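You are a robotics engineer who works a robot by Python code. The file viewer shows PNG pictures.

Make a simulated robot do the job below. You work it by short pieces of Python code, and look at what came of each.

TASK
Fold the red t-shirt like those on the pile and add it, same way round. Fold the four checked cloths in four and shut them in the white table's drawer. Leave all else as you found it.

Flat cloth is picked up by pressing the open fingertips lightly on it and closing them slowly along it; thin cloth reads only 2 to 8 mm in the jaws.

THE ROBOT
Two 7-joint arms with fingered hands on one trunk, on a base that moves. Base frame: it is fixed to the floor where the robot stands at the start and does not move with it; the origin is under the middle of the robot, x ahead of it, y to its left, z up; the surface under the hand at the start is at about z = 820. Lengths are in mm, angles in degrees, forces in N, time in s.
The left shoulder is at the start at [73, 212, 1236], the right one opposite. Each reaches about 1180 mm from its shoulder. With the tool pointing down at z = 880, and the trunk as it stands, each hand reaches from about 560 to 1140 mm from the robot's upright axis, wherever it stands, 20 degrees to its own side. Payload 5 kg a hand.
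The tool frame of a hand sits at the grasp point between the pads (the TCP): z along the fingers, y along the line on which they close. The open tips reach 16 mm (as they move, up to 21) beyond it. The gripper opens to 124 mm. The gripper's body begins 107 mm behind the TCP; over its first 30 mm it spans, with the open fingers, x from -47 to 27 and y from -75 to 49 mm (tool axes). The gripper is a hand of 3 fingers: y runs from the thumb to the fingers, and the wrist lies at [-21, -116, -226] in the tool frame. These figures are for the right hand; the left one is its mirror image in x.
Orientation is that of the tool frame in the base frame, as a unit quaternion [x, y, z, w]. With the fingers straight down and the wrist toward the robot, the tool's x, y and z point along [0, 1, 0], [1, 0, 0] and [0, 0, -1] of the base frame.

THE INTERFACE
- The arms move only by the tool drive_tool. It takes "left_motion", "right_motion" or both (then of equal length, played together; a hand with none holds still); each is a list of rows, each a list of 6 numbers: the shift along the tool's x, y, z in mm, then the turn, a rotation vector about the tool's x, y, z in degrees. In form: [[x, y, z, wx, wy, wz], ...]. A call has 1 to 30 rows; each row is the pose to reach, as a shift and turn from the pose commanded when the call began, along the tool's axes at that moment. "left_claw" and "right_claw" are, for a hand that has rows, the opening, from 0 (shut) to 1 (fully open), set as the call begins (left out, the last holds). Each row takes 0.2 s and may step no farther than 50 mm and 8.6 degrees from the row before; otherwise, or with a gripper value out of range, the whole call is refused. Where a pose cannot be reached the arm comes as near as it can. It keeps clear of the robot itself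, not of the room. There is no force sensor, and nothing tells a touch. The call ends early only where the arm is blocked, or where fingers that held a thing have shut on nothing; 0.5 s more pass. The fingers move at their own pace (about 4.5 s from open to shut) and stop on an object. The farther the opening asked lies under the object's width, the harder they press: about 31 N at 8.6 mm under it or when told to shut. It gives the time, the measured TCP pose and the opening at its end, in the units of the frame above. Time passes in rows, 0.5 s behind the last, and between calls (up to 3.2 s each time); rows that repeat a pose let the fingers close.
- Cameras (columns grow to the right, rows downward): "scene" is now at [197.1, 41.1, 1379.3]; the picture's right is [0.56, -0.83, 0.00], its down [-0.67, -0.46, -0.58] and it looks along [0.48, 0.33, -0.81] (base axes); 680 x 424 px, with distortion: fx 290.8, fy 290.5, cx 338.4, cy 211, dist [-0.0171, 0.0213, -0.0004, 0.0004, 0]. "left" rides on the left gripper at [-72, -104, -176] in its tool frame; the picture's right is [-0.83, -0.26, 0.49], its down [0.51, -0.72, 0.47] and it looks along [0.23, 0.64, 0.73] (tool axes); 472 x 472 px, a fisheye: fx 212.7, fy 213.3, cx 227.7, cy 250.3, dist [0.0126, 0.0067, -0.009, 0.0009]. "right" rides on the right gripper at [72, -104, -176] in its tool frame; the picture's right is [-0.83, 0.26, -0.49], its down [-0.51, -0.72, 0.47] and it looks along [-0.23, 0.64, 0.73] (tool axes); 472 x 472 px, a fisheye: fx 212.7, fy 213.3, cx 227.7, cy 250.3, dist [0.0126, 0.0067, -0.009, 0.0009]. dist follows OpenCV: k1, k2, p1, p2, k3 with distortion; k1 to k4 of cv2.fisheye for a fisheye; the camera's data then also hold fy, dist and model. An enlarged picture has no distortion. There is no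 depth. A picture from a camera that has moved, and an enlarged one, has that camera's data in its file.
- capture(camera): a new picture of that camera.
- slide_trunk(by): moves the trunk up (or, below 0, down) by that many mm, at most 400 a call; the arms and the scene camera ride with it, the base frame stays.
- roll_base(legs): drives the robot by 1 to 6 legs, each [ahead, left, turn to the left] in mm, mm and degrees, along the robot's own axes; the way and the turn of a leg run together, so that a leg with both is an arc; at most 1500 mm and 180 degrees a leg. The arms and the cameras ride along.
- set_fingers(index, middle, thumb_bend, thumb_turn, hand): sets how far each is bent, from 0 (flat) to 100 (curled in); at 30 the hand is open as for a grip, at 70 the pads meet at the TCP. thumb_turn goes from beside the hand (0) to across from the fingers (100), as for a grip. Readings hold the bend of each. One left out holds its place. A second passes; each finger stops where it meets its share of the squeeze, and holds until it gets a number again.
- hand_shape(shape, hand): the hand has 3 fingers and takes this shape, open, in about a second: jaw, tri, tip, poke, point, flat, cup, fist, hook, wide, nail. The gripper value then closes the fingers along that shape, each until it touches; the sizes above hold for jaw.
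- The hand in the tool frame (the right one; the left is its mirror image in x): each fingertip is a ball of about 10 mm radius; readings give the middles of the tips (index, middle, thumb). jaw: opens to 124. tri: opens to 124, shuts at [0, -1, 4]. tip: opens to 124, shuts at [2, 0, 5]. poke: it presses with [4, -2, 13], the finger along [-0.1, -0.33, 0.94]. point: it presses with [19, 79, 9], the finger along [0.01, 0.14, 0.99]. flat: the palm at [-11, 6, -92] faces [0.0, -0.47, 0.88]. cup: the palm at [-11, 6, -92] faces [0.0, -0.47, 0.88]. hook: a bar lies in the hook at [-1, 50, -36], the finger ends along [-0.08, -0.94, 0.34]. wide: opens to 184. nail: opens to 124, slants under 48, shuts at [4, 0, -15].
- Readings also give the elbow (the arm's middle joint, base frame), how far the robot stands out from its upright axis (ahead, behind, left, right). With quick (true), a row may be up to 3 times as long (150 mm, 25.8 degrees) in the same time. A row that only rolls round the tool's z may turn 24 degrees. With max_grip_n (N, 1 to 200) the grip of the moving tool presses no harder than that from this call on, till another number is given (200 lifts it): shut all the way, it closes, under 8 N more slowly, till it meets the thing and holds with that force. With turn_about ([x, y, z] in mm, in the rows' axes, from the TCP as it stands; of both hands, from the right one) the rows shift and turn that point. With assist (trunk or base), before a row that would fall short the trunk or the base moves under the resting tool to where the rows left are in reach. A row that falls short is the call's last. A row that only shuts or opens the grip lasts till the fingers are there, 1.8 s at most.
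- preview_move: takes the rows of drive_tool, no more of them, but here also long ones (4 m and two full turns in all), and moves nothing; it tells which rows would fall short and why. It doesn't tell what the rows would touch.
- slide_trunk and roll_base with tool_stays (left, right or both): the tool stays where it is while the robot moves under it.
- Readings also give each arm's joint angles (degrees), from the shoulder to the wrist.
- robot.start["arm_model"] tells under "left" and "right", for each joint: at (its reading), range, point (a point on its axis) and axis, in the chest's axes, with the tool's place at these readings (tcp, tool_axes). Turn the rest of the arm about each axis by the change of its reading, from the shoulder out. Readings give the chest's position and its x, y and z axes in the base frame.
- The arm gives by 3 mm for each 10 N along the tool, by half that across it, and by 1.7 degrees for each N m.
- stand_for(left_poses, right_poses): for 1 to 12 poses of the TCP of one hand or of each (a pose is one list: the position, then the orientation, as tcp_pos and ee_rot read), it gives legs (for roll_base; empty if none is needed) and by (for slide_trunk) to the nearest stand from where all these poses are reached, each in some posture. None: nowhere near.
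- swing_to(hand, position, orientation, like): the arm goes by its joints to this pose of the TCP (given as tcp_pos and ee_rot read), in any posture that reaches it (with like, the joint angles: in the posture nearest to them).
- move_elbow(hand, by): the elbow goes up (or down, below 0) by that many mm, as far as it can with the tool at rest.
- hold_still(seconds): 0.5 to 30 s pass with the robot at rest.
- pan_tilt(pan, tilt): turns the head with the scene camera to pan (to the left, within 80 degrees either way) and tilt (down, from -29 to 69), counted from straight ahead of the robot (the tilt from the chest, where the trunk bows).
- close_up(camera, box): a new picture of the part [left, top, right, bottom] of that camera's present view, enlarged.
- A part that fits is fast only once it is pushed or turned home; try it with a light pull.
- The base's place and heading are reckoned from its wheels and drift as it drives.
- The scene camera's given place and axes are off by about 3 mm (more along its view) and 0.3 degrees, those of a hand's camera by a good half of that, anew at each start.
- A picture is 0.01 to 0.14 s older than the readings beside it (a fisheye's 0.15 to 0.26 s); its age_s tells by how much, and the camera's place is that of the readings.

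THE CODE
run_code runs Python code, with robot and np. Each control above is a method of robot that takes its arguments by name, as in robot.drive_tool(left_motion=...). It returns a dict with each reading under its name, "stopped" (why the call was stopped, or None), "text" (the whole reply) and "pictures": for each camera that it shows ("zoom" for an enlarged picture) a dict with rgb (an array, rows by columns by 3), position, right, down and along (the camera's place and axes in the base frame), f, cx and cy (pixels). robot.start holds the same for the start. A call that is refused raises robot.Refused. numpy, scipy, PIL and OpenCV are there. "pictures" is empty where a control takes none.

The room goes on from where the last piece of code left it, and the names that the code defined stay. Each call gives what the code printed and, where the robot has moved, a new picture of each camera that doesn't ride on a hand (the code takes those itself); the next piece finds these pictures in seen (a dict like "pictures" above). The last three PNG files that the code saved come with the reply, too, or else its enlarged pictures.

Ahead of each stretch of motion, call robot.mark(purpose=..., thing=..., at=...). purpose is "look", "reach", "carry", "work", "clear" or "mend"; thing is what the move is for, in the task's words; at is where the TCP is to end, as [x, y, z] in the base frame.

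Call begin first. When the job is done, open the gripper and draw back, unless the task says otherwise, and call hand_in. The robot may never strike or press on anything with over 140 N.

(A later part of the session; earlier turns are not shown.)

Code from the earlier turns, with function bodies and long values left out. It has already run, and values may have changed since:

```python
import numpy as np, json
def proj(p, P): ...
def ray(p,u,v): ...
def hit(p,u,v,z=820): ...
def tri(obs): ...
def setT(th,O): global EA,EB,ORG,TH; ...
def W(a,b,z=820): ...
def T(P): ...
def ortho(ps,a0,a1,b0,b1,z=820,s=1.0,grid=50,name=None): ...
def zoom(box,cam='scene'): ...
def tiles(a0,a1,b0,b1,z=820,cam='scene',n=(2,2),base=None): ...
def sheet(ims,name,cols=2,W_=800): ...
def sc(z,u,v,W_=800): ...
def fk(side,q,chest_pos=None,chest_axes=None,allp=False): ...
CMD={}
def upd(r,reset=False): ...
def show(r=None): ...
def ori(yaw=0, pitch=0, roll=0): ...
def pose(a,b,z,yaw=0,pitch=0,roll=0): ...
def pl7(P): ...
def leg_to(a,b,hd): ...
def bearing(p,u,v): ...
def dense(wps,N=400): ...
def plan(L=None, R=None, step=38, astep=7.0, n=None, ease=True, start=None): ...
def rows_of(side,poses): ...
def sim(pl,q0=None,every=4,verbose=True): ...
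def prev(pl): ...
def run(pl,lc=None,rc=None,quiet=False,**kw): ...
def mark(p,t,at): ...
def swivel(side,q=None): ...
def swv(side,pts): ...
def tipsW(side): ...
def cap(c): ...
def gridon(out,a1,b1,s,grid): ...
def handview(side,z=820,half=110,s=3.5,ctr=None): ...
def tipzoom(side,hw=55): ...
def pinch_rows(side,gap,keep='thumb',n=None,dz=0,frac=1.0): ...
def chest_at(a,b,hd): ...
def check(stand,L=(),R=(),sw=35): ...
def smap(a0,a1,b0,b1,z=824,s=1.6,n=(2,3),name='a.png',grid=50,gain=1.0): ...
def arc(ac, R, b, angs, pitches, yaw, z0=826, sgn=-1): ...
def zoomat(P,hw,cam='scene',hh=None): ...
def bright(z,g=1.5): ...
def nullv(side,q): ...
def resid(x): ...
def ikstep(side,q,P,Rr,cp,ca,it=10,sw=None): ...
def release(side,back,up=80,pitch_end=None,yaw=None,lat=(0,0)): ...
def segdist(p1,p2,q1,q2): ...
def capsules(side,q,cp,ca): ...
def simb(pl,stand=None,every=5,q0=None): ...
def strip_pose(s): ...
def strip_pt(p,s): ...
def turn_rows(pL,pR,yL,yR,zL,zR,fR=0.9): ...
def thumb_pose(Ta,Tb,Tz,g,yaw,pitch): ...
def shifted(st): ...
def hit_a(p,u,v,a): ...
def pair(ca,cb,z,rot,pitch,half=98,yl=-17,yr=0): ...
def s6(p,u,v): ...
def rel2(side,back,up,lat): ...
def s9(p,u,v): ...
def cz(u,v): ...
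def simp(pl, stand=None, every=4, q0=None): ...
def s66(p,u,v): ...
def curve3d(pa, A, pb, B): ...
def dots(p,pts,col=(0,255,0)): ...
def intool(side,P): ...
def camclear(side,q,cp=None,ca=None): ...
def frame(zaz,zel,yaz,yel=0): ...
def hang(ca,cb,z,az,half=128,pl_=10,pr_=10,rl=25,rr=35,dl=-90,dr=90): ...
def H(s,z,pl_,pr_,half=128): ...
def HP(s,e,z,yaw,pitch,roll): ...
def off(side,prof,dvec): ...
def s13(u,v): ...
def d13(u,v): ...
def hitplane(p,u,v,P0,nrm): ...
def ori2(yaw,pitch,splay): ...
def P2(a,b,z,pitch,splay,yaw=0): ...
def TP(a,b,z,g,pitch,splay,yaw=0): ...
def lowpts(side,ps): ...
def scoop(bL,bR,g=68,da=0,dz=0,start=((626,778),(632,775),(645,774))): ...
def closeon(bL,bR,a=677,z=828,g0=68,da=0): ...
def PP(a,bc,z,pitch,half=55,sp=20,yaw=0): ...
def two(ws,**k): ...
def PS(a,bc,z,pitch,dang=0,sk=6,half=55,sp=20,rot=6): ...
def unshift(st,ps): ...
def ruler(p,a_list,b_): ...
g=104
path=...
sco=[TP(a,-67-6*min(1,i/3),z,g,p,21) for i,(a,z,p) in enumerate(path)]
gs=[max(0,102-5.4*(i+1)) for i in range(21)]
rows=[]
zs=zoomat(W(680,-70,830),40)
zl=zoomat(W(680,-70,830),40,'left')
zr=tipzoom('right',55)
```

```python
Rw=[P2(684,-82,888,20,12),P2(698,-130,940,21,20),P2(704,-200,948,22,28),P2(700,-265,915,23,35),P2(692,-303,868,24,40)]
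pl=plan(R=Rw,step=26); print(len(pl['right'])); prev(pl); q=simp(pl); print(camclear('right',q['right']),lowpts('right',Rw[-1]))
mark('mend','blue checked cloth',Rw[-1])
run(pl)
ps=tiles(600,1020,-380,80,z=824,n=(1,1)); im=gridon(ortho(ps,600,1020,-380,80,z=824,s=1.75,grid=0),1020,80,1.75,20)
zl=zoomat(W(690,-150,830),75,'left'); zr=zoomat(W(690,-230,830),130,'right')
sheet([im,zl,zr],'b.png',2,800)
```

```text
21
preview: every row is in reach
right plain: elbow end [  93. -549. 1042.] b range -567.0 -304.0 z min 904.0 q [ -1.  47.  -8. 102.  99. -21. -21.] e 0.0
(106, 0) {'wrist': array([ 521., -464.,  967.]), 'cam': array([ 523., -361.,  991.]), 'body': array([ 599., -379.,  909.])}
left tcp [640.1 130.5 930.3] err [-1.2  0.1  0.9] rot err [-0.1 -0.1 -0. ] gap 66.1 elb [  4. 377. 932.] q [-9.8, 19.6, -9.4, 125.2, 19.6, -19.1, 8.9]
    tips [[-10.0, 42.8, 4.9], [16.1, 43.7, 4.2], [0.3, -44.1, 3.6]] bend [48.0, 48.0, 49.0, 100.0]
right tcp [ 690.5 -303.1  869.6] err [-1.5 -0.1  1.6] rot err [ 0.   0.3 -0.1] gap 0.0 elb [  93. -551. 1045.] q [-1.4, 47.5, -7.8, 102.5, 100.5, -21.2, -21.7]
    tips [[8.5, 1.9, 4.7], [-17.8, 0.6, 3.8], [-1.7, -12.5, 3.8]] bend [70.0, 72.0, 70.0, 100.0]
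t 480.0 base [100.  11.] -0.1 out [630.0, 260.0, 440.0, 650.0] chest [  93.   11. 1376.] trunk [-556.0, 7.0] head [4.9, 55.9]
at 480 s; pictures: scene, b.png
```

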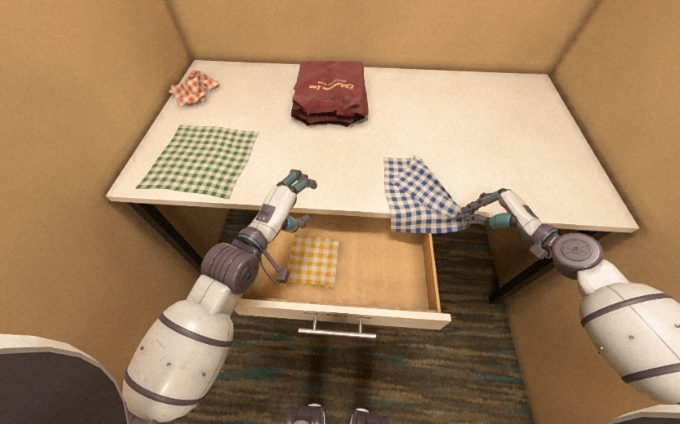

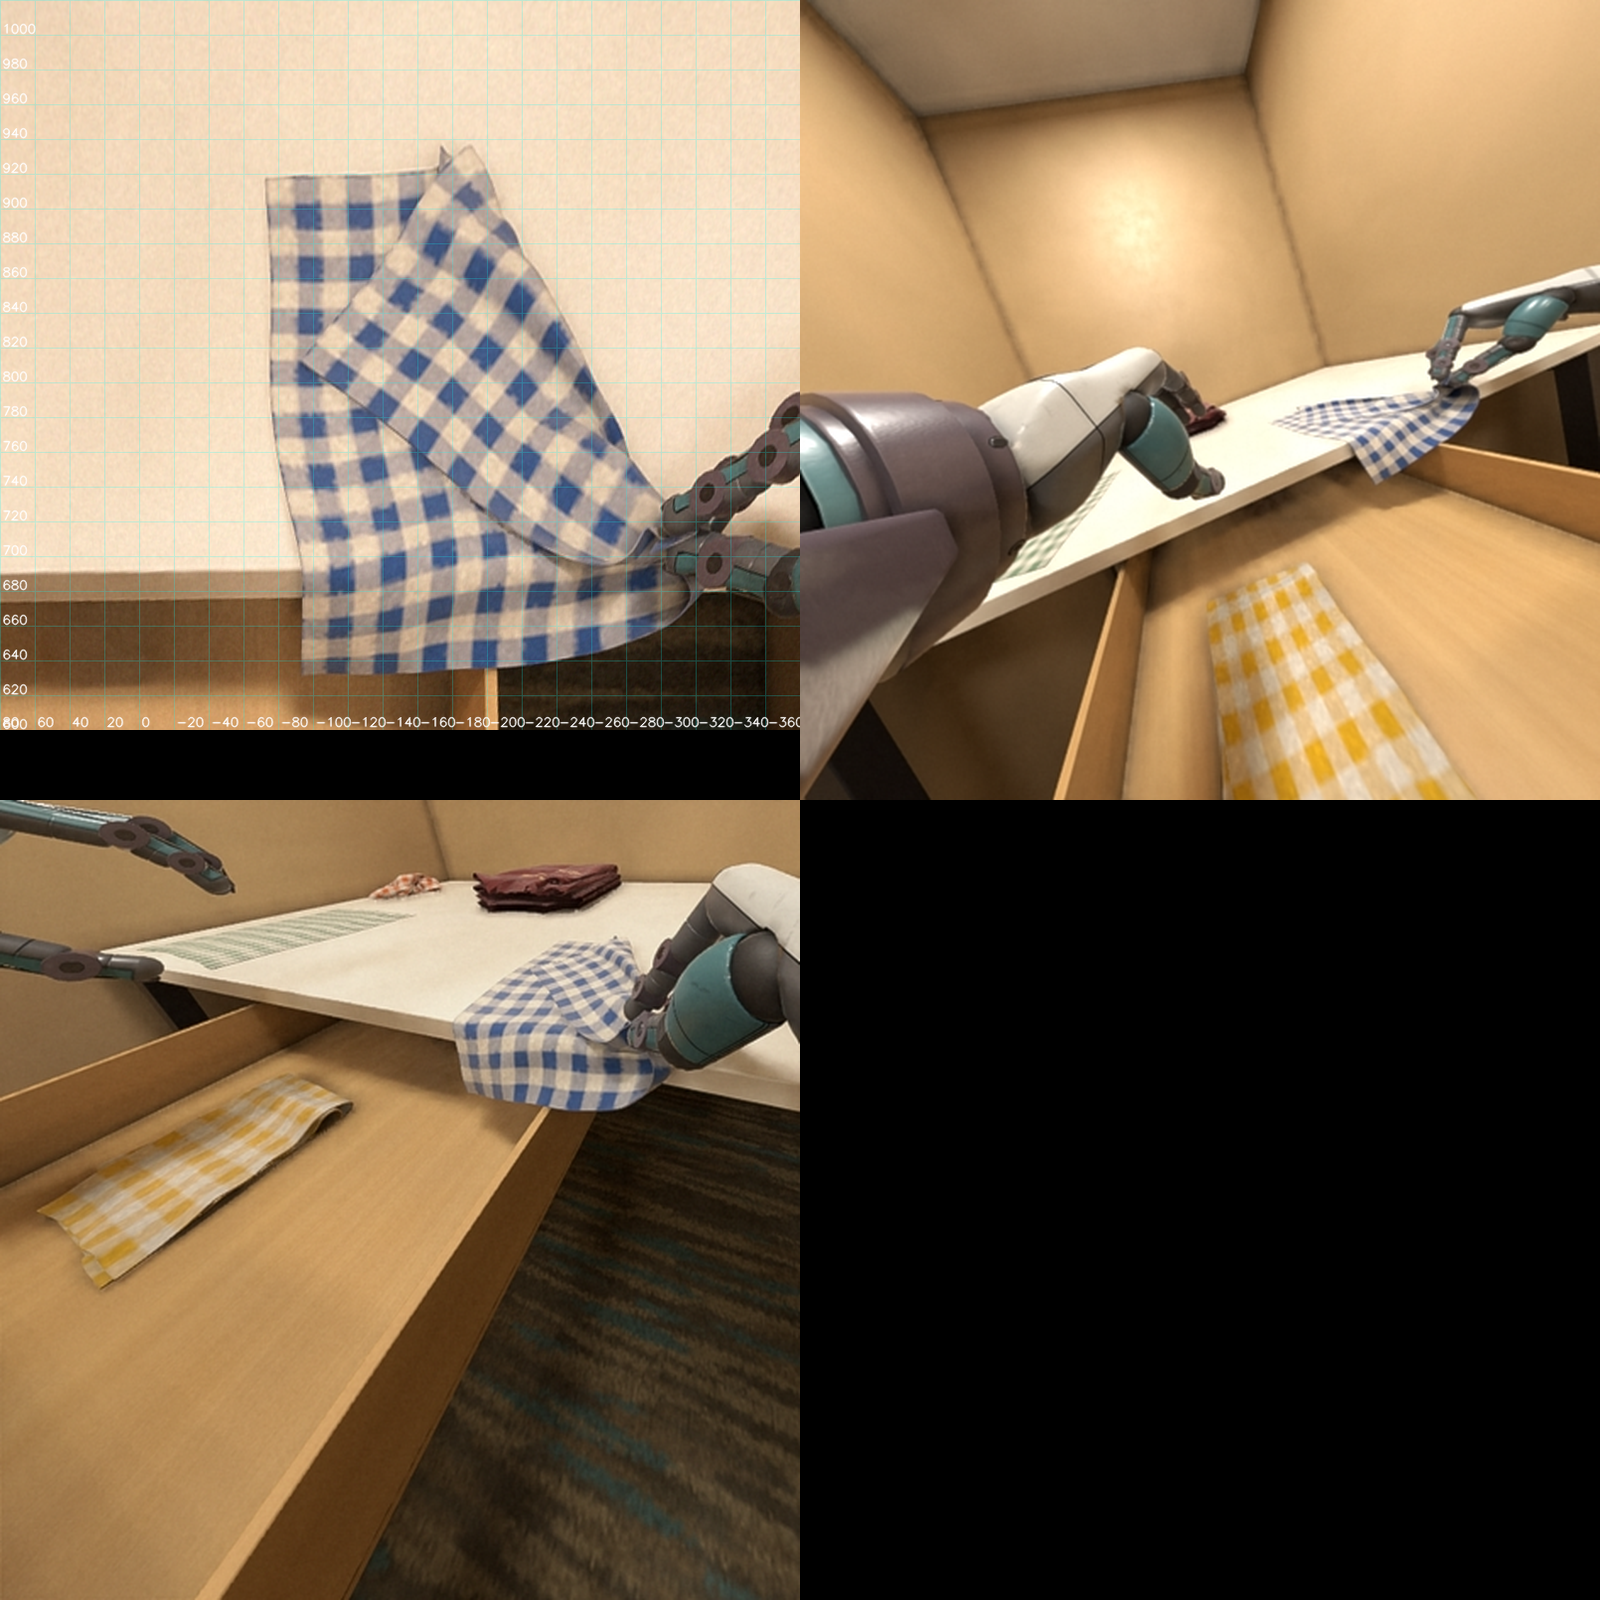

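```python
Lw=[pose(690,20,915,-12,28),pose(732,-95,880,-12,8),pose(739,-113,852,-10,2)]
p1=plan(L=Lw,step=36)
dn=[pose(740,-113,z,-10,1.5) for z in (845,840,837,836)]
pl={'left':p1['left']+dn}
prev(pl); q=simp(pl); print(camclear('left',q['left']))
st={'left':dn[-1],'right':CMD['right']}
Ld=[pose(748,-60,836,-10,1.5),pose(762,20,836,-10,1.5),pose(776,100,836,-10,1.5)]
Rd=[P2(698,-285,872,24,38),P2(704,-215,872,26,32),P2(706,-140,872,28,26)]
p2=plan(Ld,Rd,start=st,step=22); print(len(pl['left']),len(p2['left']))
q2=simp(p2,q0=q)
mark('mend','blue checked cloth',Ld[-1])
r=run(pl,lc=0.37)
if not r['stopped']: run(p2)
ps=tiles(600,1020,-230,230,z=824,n=(1,1)); im=gridon(ortho(ps,600,1020,-230,230,z=824,s=1.75,grid=0),1020,230,1.75,20)
i1,_=handview('left',z=822,half=130,s=3,ctr=(730,60)); zr=zoomat(W(690,60,820),90,'right')
sheet([im,i1,zr],'b.png',2,800)
```

```text
preview: every row is in reach
left plain: elbow end [220.  63. 933.] b range 61.0 360.0 z min 895.0 q [ 18. -18. -19.  96. -19. -73.   7.] e 0.0
(106, 0)
17 16
left plain: elbow end [243. 182. 913.] b range 66.0 182.0 z min 913.0 q [ 20.  -4.  -6. 102.  -0. -75.  -5.] e 0.0
right plain: elbow end [  91. -378.  928.] b range -568.0 -378.0 z min 928.0 q [  1.  22.  -9. 115.  29. -33.  16.] e 0.0
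left tcp [ 738.9 -113.2  837.6] err [-1.1 -0.2  1.6] rot err [-0.1  0.   0.1] gap 47.1 elb [346. 260. 955.] q [34.9, 7.7, -48.5, 96.7, 0.3, -78.3, 40.7]
    tips [[-9.4, 31.9, 4.9], [15.6, 32.0, 4.7], [0.4, -34.1, 3.5]] bend [56.0, 56.0, 54.0, 100.0]
right tcp [ 690.5 -303.3  869.5] err [-1.5 -0.3  1.5] rot err [ 0.1  0.2 -0.2] gap 0.0 elb [  94. -551. 1045.] q [-1.4, 47.6, -7.8, 102.6, 100.3, -21.1, -21.4]
    tips [[8.5, 1.9, 4.7], [-17.8, 0.6, 3.8], [-1.7, -12.5, 3.8]] bend [70.0, 72.0, 70.0, 100.0]
t 483.6 base [100.  11.] -0.1 out [710.0, 260.0, 330.0, 650.0] chest [  94.   10. 1376.] trunk [-556.0, 7.0] head [4.9, 55.9]
left tcp [775.   99.9 837.9] err [-1.  -0.1  1.9] rot err [ 0.1 -0.1 -0. ] gap 44.5 elb [317. 413. 983.] q [32.5, 26.0, -38.5, 102.1, 16.0, -70.7, 32.0]
    tips [[-9.4, 31.9, 4.9], [15.6, 32.0, 4.7], [0.2, -33.7, 4.3]] bend [56.0, 56.0, 57.0, 100.0]
right tcp [ 704.9 -140.3  872.9] err [-1.1 -0.3  0.9] rot err [-0.1 -0.   0.1] gap 0.0 elb [  89. -376.  927.] q [0.8, 22.0, -8.9, 114.9, 28.5, -33.3, 16.3]
    tips [[8.5, 1.9, 4.7], [-17.8, 0.6, 3.8], [-1.7, -12.5, 3.8]] bend [70.0, 72.0, 70.0, 100.0]
t 487.3 base [100.  11.] -0.1 out [750.0, 260.0, 490.0, 470.0] chest [  93.   10. 1376.] trunk [-556.0, 7.0] head [4.9, 55.9]
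at 488 s; pictures: scene, b.png
```

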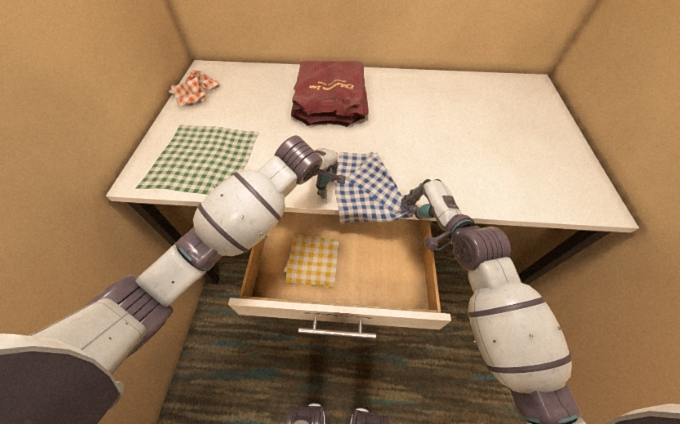

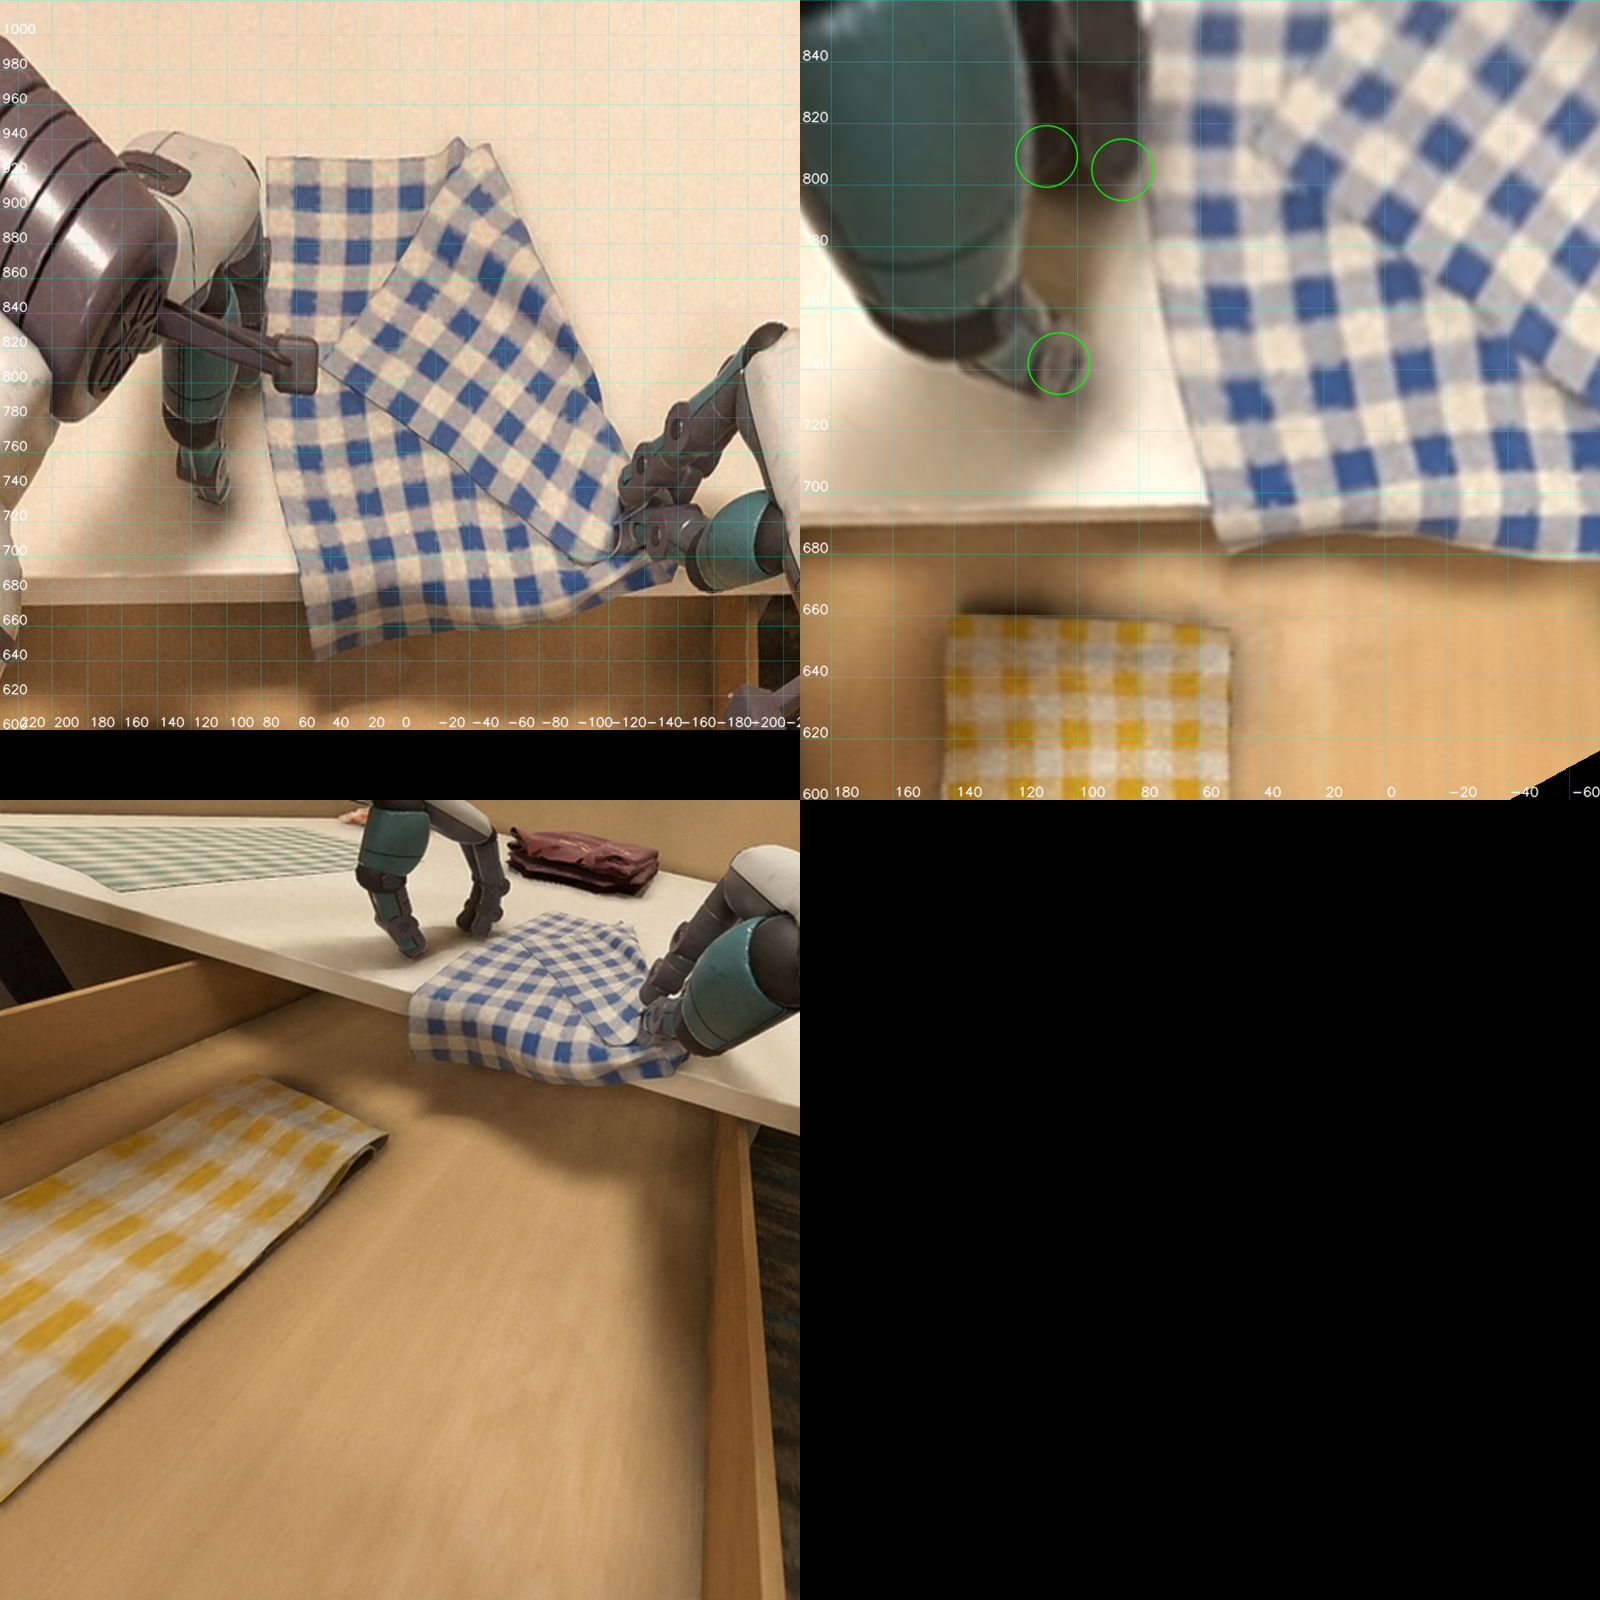

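```python
Lw=[pose(770,100,862,-10,6),pose(715,85,895,-8,24),TP(635,55,845,80,44,-16),TP(628,42,790,84,50,-20)]
pl=plan(L=Lw,step=36); print(len(pl['left'])); prev(pl); simp(pl)
mark('mend','blue checked cloth',Lw[-1])
run(pl,lc=0.68)
zs=zoomat(W(680,35,800),40); zl=zoomat(W(680,35,800),75,'left'); zr=zoomat(W(680,35,800),45,'right')
sheet([zl,zr,zs],'b.png',2,800)
```

```text
14
preview: every row is in reach
left plain: elbow end [  7. 275. 908.] b range 275.0 434.0 z min 908.0 q [ -8.   8. -17. 109. -52.  -3.  67.] e 0.0
left tcp [658.9  42.8 832.8] err [-0.4 -0.2  1.2] rot err [-0.   0.3 -0.1] gap 82.1 elb [  7. 274. 908.] q [-8.5, 7.5, -16.6, 108.9, -51.2, -2.8, 65.9]
    tips [[-9.0, 51.9, 5.4], [16.3, 51.6, 5.0], [-0.2, -53.4, 2.8]] bend [43.0, 43.0, 44.0, 99.0]
right tcp [ 704.9 -140.1  873.3] err [-1.1 -0.1  1.3] rot err [-0.1 -0.   0.1] gap 0.0 elb [  89. -376.  927.] q [0.8, 22.1, -8.9, 115.1, 28.6, -33.4, 16.3]
    tips [[8.5, 1.9, 4.7], [-17.8, 0.6, 3.8], [-1.7, -12.5, 3.8]] bend [70.0, 72.0, 70.0, 100.0]
t 491.7 base [100.  11.] -0.1 out [640.0, 260.0, 340.0, 470.0] chest [  94.   10. 1376.] trunk [-556.0, 7.0] head [4.9, 55.9]
at 492 s; pictures: scene, b.png
```

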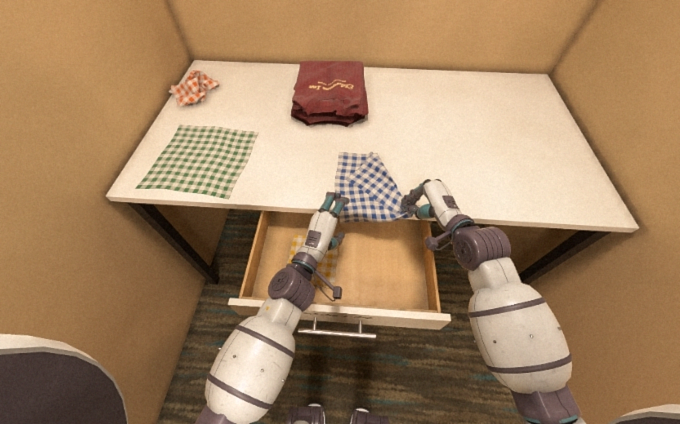

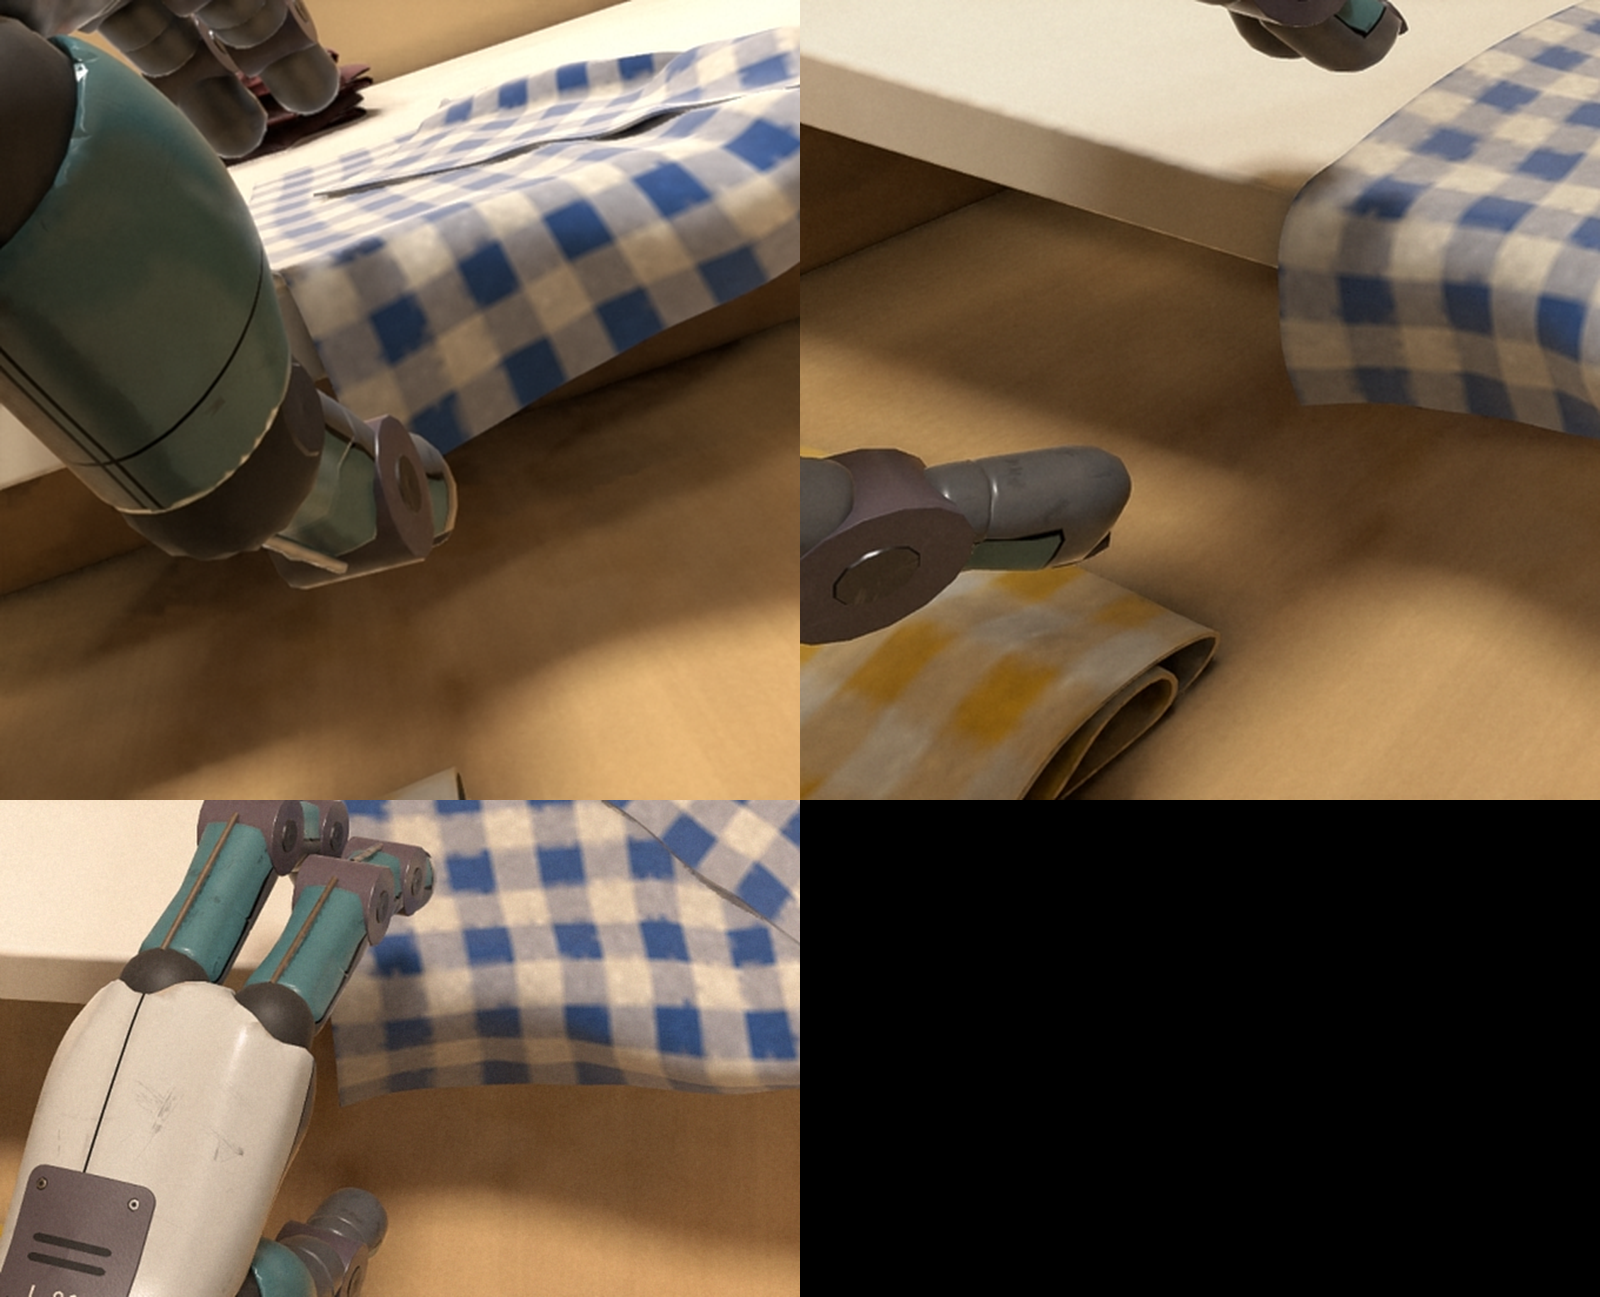

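```python
for nm,o in {'sq1':[sc(zl,470,443),sc(zr,612,405),sc(zs,415,293)],'sq2l':[sc(zl,530,405),sc(zr,680,413),sc(zs,470,285)],'sq2r':[sc(zl,577,378),sc(zr,745,425),sc(zs,525,284)]}.items():
    X,e=tri(o); print(nm,T(X).round(),np.round(e,1), 'hands only',T(tri(o[:2])[0]).round(), 'L+S',T(tri([o[0],o[2]])[0]).round())
print(T(tri([sc(zr,500,405),sc(zs,340,306)])[0]).round())
for uv in [(500,405),(482,340),(478,270),(485,220),(510,180),(560,135)]: 
    w=ray(*sc(zr,*uv)); t=(58-T(zr['position'])[1])/(w@EB); print(uv,T(zr['position']+t*w).round())
print([T(t).round() for t in tipsW('left')])
for uv in [(0,490),(60,465)]: print(T(hit(*sc(zl,*uv),820)).round())
sheet([dots(zl,tipsW('left')),dots(zr,tipsW('left')),dots(zs,tipsW('left'))],'a.png',3,530)
```

```text
sq1 [695.  26. 762.] [3.8 5.2 6.6] hands only [698.  23. 762.] L+S [686.  26. 765.]
sq2l [697.   7. 764.] [4.3 5.1 7.5] hands only [701.   4. 765.] L+S [688.   9. 769.]
sq2r [700.  -9. 765.] [2.9 5.6 7.7] hands only [705. -12. 765.] L+S [688.  -7. 772.]
[688.  53. 759.]
(500, 405) [696.  58. 755.]
(482, 340) [693.  58. 780.]
(478, 270) [695.  58. 802.]
(485, 220) [698.  58. 816.]
(510, 180) [706.  58. 824.]
(560, 135) [722.  58. 829.]
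[array([694.,  33., 871.]), array([700.,  57., 866.]), array([627.,  42., 790.])]
[608. 106. 820.]
[610.  96. 820.]
at 492 s; pictures: a.png
```

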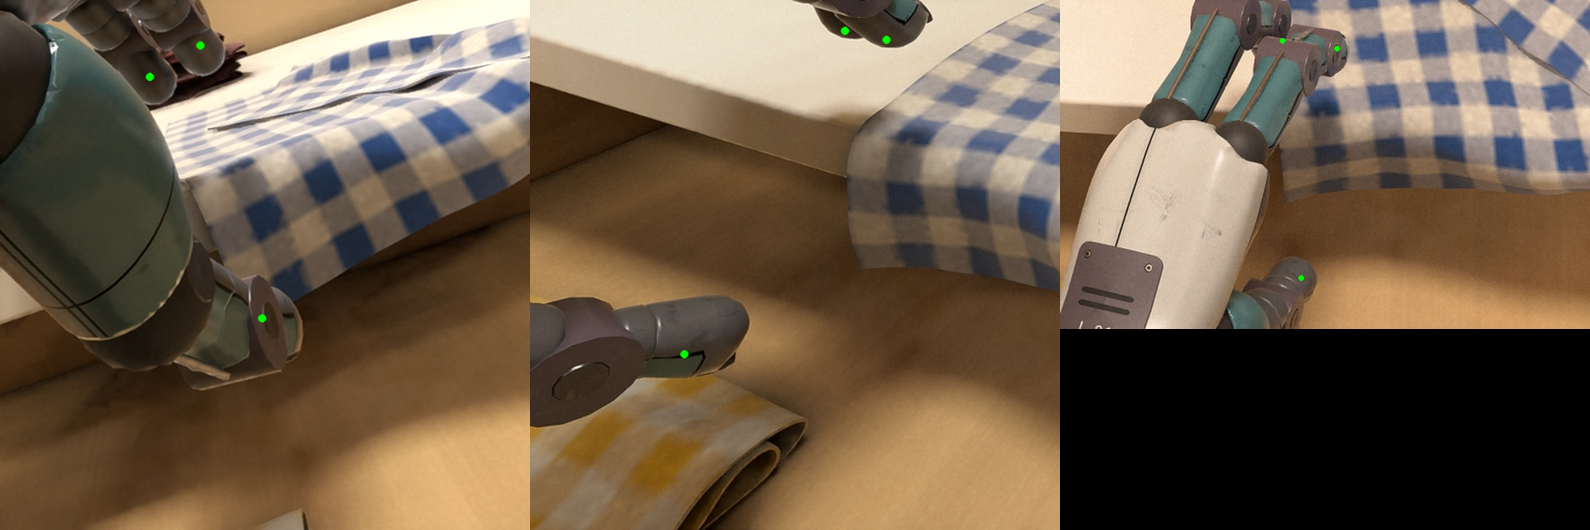

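```python
g=82
path=[(633,38,776),(638,34,764),(640,32,757),(640,32,754),(644,32,753.5),(651,32,753.5),(659,32,753.5),(666,32,753.5),(669,32,753.5)]
rows=[TP(a,b,z,g,50,-18) for a,b,z in path]
for w in (rows[3],rows[-1]): print(lowpts('left',w),[T(w[0]+w[1].apply([x,g/2+10,5])).round(1) for x in (-9,16)])
run({'left':rows})
zs=zoomat(W(680,35,800),40); zl=zoomat(W(680,35,800),75,'left'); zr=zoomat(W(680,35,800),45,'right')
sheet([zl,zr,zs],'b.png',2,800)
```

```text
{'wrist': array([436., 123., 840.]), 'cam': array([458.,  19., 837.]), 'body': array([551.,  76., 806.])} [array([704.9,  22.8, 832.7]), array([710.8,  46.6, 827.7])]
{'wrist': array([465., 123., 840.]), 'cam': array([487.,  19., 837.]), 'body': array([580.,  76., 806.])} [array([733.9,  22.8, 832.2]), array([739.8,  46.6, 827.2])]
left tcp [698.3  32.9 795.8] err [-1.3 -0.1  1.4] rot err [-0.2 -0.2  0.1] gap 82.8 elb [ 97. 358. 913.] q [2.8, 18.8, -32.2, 100.2, -87.4, -19.5, 112.7]
    tips [[-9.0, 51.9, 5.4], [14.6, 52.1, 5.0], [-0.2, -53.4, 2.8]] bend [43.0, 42.0, 44.0, 99.0]
right tcp [ 704.8 -140.   873. ] err [-1.2  0.   1. ] rot err [-0.1 -0.   0.1] gap 0.0 elb [  89. -376.  926.] q [0.8, 22.0, -8.9, 115.1, 28.5, -33.4, 16.3]
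    tips [[8.5, 1.9, 4.7], [-17.8, 0.6, 3.8], [-1.7, -12.5, 3.8]] bend [70.0, 72.0, 70.0, 100.0]
t 495.1 base [100.  11.] -0.1 out [650.0, 260.0, 440.0, 470.0] chest [  94.   10. 1376.] trunk [-556.0, 7.0] head [4.9, 55.9]
at 495 s; pictures: scene, b.png
```

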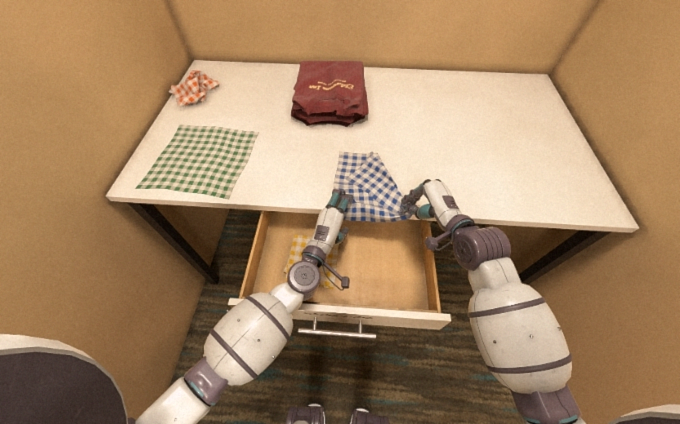

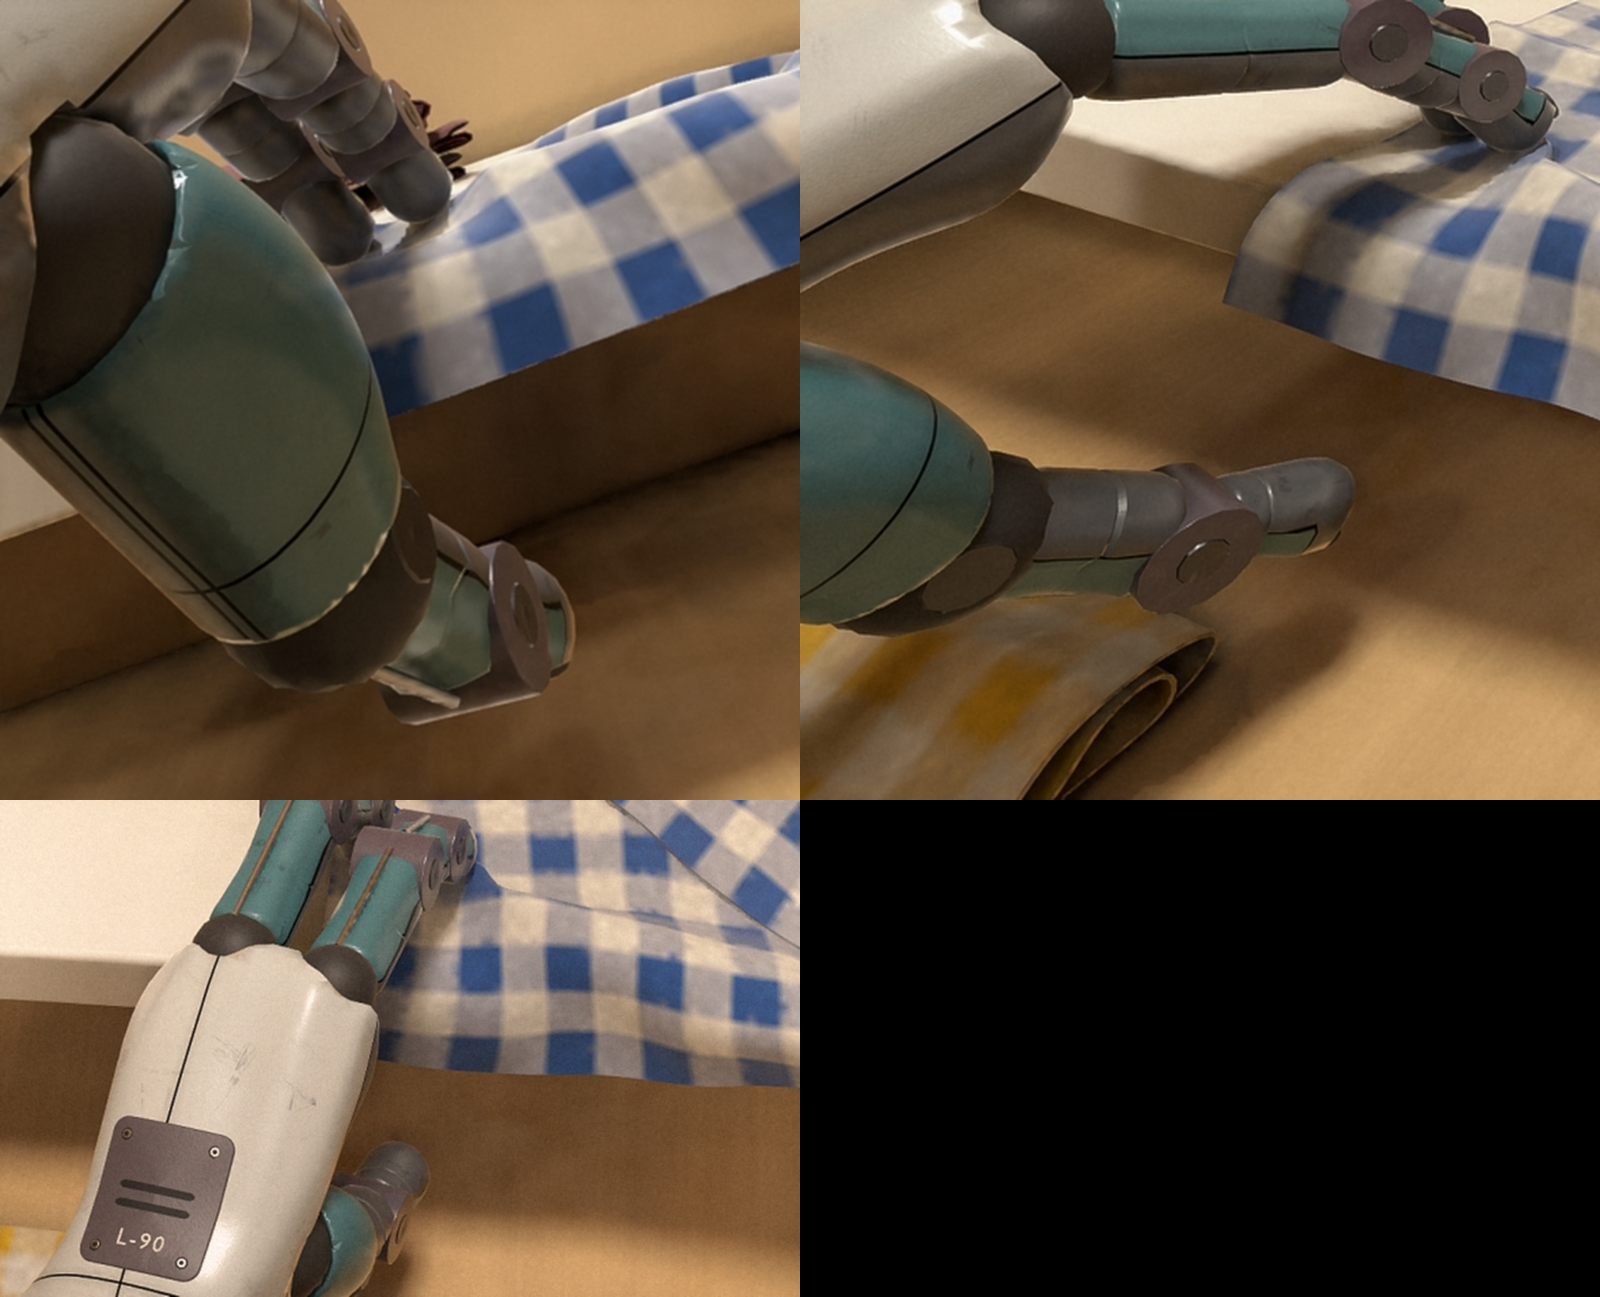

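```python
for nm,o in {'sq1':[sc(zl,425,402),sc(zr,535,338),sc(zs,418,263)],'sq2l':[sc(zl,500,375),sc(zr,600,358),sc(zs,477,268)]}.items():
    X,e=tri(o); print(nm,T(X).round(),np.round(e,1), 'hands only',T(tri(o[:2])[0]).round(), 'L+S',T(tri([o[0],o[2]])[0]).round())
for uv in [(425,300),(440,250),(470,200),(520,160)]: 
    w=ray(*sc(zr,*uv)); t=(62-T(zr['position'])[1])/(w@EB); print(uv,T(zr['position']+t*w).round())
print([T(t).round() for t in tipsW('left')])
```

```text
sq1 [684.  33. 792.] [2.7 3.6 3.7] hands only [689.  36. 790.] L+S [682.  32. 791.]
sq2l [685.  15. 791.] [3.3 3.5 4.5] hands only [690.  19. 789.] L+S [682.  15. 791.]
(425, 300) [683.  62. 799.]
(440, 250) [689.  62. 811.]
(470, 200) [698.  62. 820.]
(520, 160) [712.  62. 825.]
[array([733.,  23., 834.]), array([739.,  45., 830.]), array([666.,  32., 753.])]
at 495 s; pictures: none, as the robot has not moved
```

```python
path=[(672,34,760),(684,38,764),(698,41,767),(701,41,776),(696,41,780),(689,41,784.5),(682,41,791),(677,41,801),(674,41,813),(673,41,823),(673,41,828)]
rows=[TP(a,b,z,g,50,-18) for a,b,z in path]
run({'left':rows})
zs=zoomat(W(680,35,820),40); zl=zoomat(W(680,35,830),75,'left'); zr=zoomat(W(680,35,830),40,'right')
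sheet([zl,zr,zs],'b.png',2,800)
```

```text
left tcp [702.1  42.  869.5] err [-1.5  0.1  0.6] rot err [-0.  -0.1 -0.1] gap 82.8 elb [114. 397. 926.] q [4.8, 23.8, -33.8, 110.0, -62.4, -24.0, 91.0]
    tips [[-9.0, 51.9, 5.4], [14.6, 52.1, 5.0], [-0.2, -53.4, 2.8]] bend [43.0, 43.0, 44.0, 99.0]
right tcp [ 704.8 -140.   873. ] err [-1.2  0.   1. ] rot err [-0.1 -0.   0.1] gap 0.0 elb [  89. -376.  926.] q [0.9, 22.0, -8.9, 115.1, 28.5, -33.4, 16.3]
    tips [[8.5, 1.9, 4.7], [-17.8, 0.6, 3.8], [-1.7, -12.5, 3.8]] bend [70.0, 72.0, 70.0, 100.0]
t 498.6 base [100.  11.] -0.1 out [650.0, 260.0, 480.0, 470.0] chest [  94.   10. 1376.] trunk [-556.0, 7.0] head [4.9, 55.9]
at 499 s; pictures: scene, b.png
```

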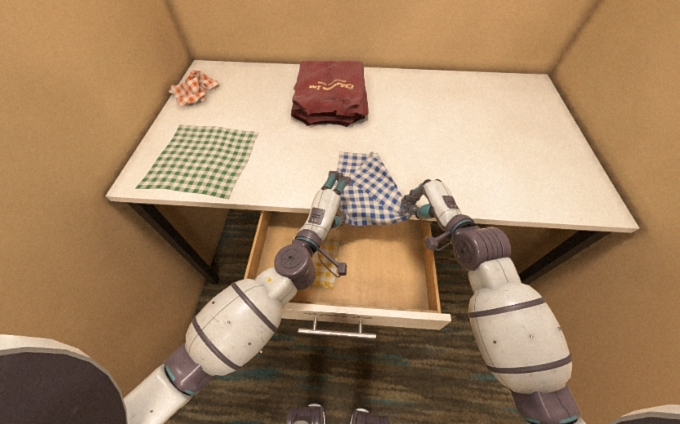

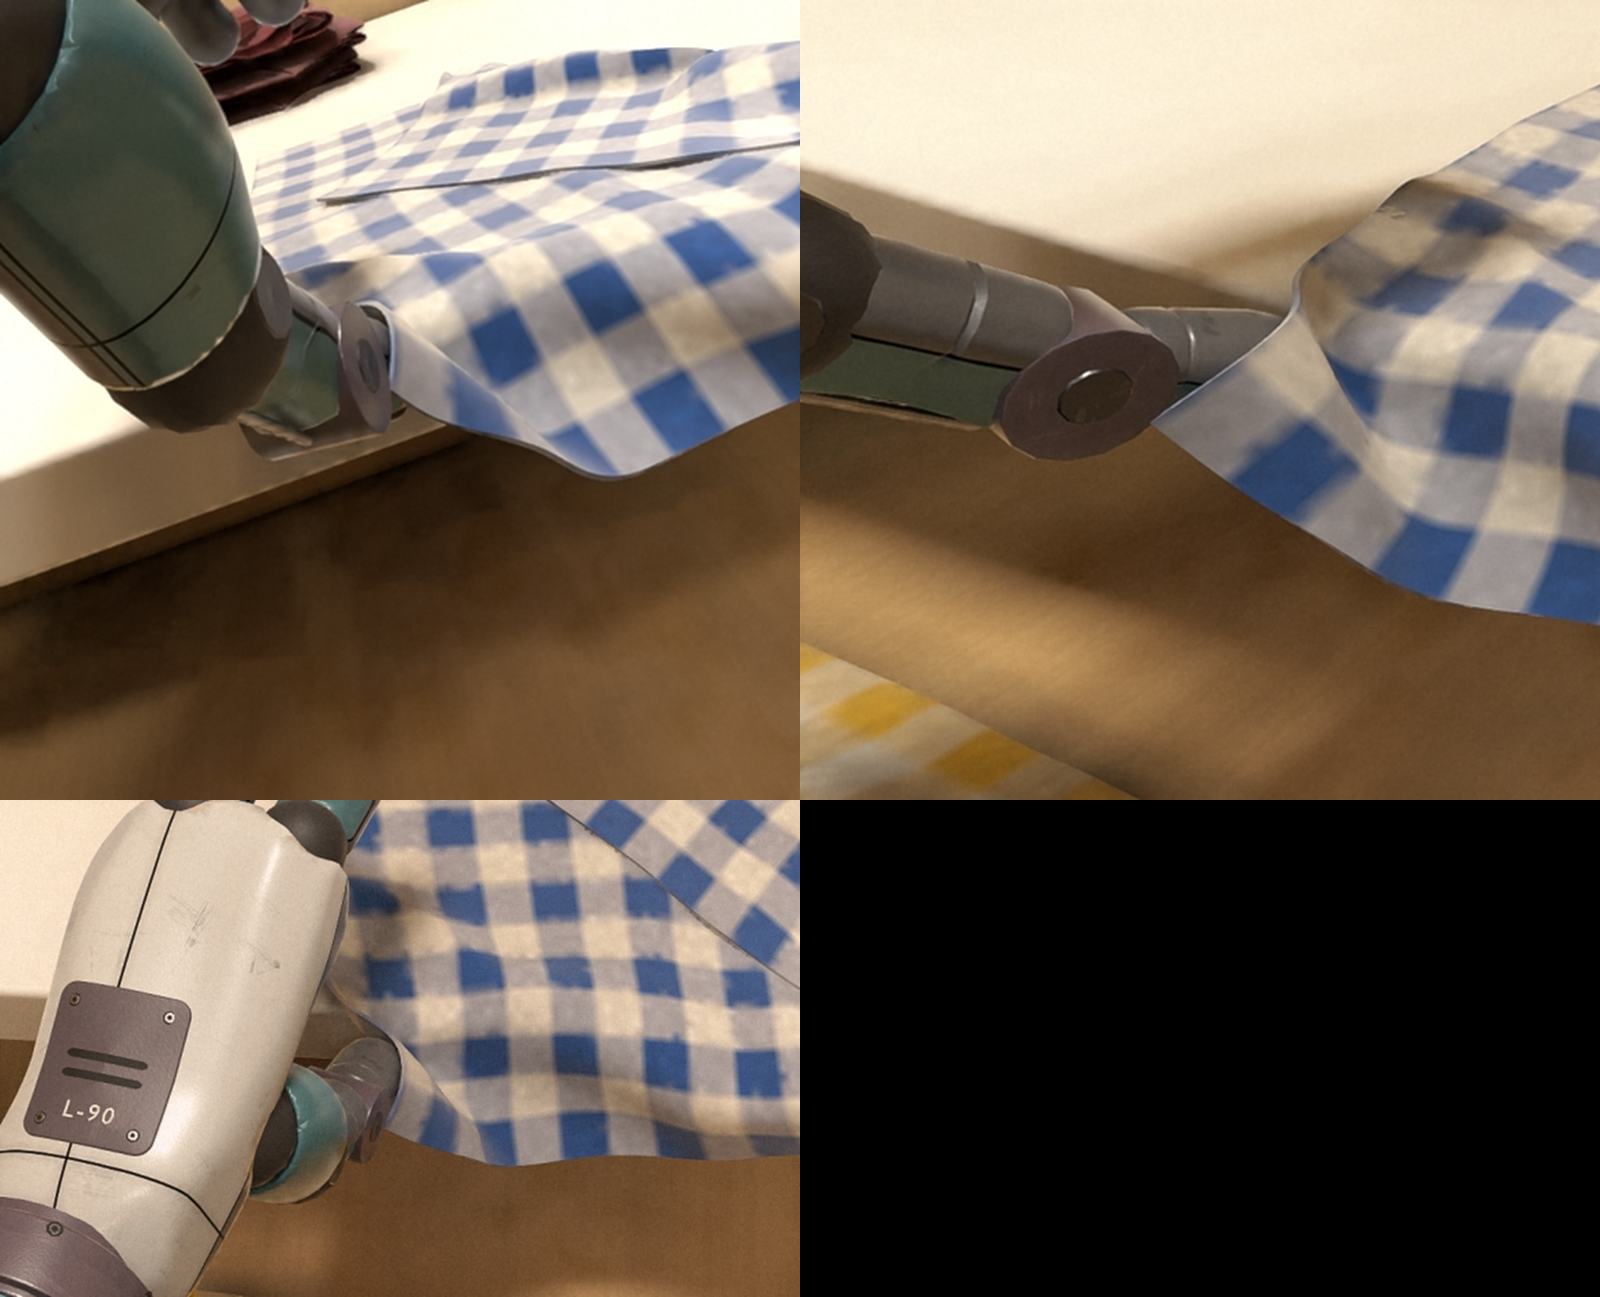

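```python
gs=[max(0,82.8-5.4*(i+1)) for i in range(18)]
rows=[]
for i,gg in enumerate(gs):
    f=min(1,(i+1)/13); f=f*f*(3-2*f); h=min(1,(i+1)/10)
    rows.append(TP(673+3*h,41-9*h,828-1*h,gg,50-25*f,-18+14*f,-46*f))
for i in (4,8,11,14,17): w=rows[i]; print(round(gs[i]),T(w[0]).round(),[T(w[0]+w[1].apply([x,gs[i]/2+10,4.5])).round() for x in (-9,16)])
prev({'left':rows}); q=simp({'left':rows}); print(camclear('left',q['left']))
run({'left':rows},lc=0)
zs=zoomat(W(680,25,820),40); zl=tipzoom('left',60); zr=zoomat(W(680,25,830),40,'right')
sheet([zl,zr,zs],'b.png',2,800)
```

```text
56 [700.  30. 855.] [array([726.,  13., 878.]), array([736.,  35., 874.])]
34 [694.  21. 843.] [array([708.,  -2., 854.]), array([724.,  17., 852.])]
18 [687.  21. 838.] [array([694.,   1., 843.]), array([712.,  18., 841.])]
2 [682.  26. 834.] [array([683.,  11., 835.]), array([702.,  28., 834.])]
0 [682.  27. 834.] [array([682.,  12., 835.]), array([701.,  29., 833.])]
preview: every row is in reach
left plain: elbow end [ 367.  558. 1143.] b range 400.0 558.0 z min 927.0 q [ 56.  49. -87. 108.   2. -17.  61.] e 0.0
(106, 0)
left tcp [680.6  25.8 836.7] err [-1.  -0.7  2.8] rot err [-0.1  0.1  0.1] gap 0.0 elb [ 365.  558. 1141.] q [55.7, 48.7, -86.4, 108.7, 2.9, -17.4, 60.0]
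    tips [[-9.0, 3.8, 5.5], [17.6, 1.5, 4.4], [0.8, -9.6, 4.0]] bend [70.0, 72.0, 70.0, 100.0]
right tcp [ 704.5 -140.3  872.7] err [-1.5 -0.3  0.7] rot err [-0.1 -0.   0.1] gap 0.0 elb [  89. -376.  927.] q [0.8, 22.0, -8.9, 115.0, 28.5, -33.4, 16.3]
    tips [[8.5, 1.9, 4.7], [-17.8, 0.6, 3.8], [-1.7, -12.5, 3.8]] bend [70.0, 72.0, 70.0, 100.0]
t 502.7 base [100.  11.] -0.1 out [640.0, 260.0, 630.0, 470.0] chest [  94.   10. 1376.] trunk [-556.0, 7.0] head [4.9, 55.9]
at 503 s; pictures: scene, b.png
```

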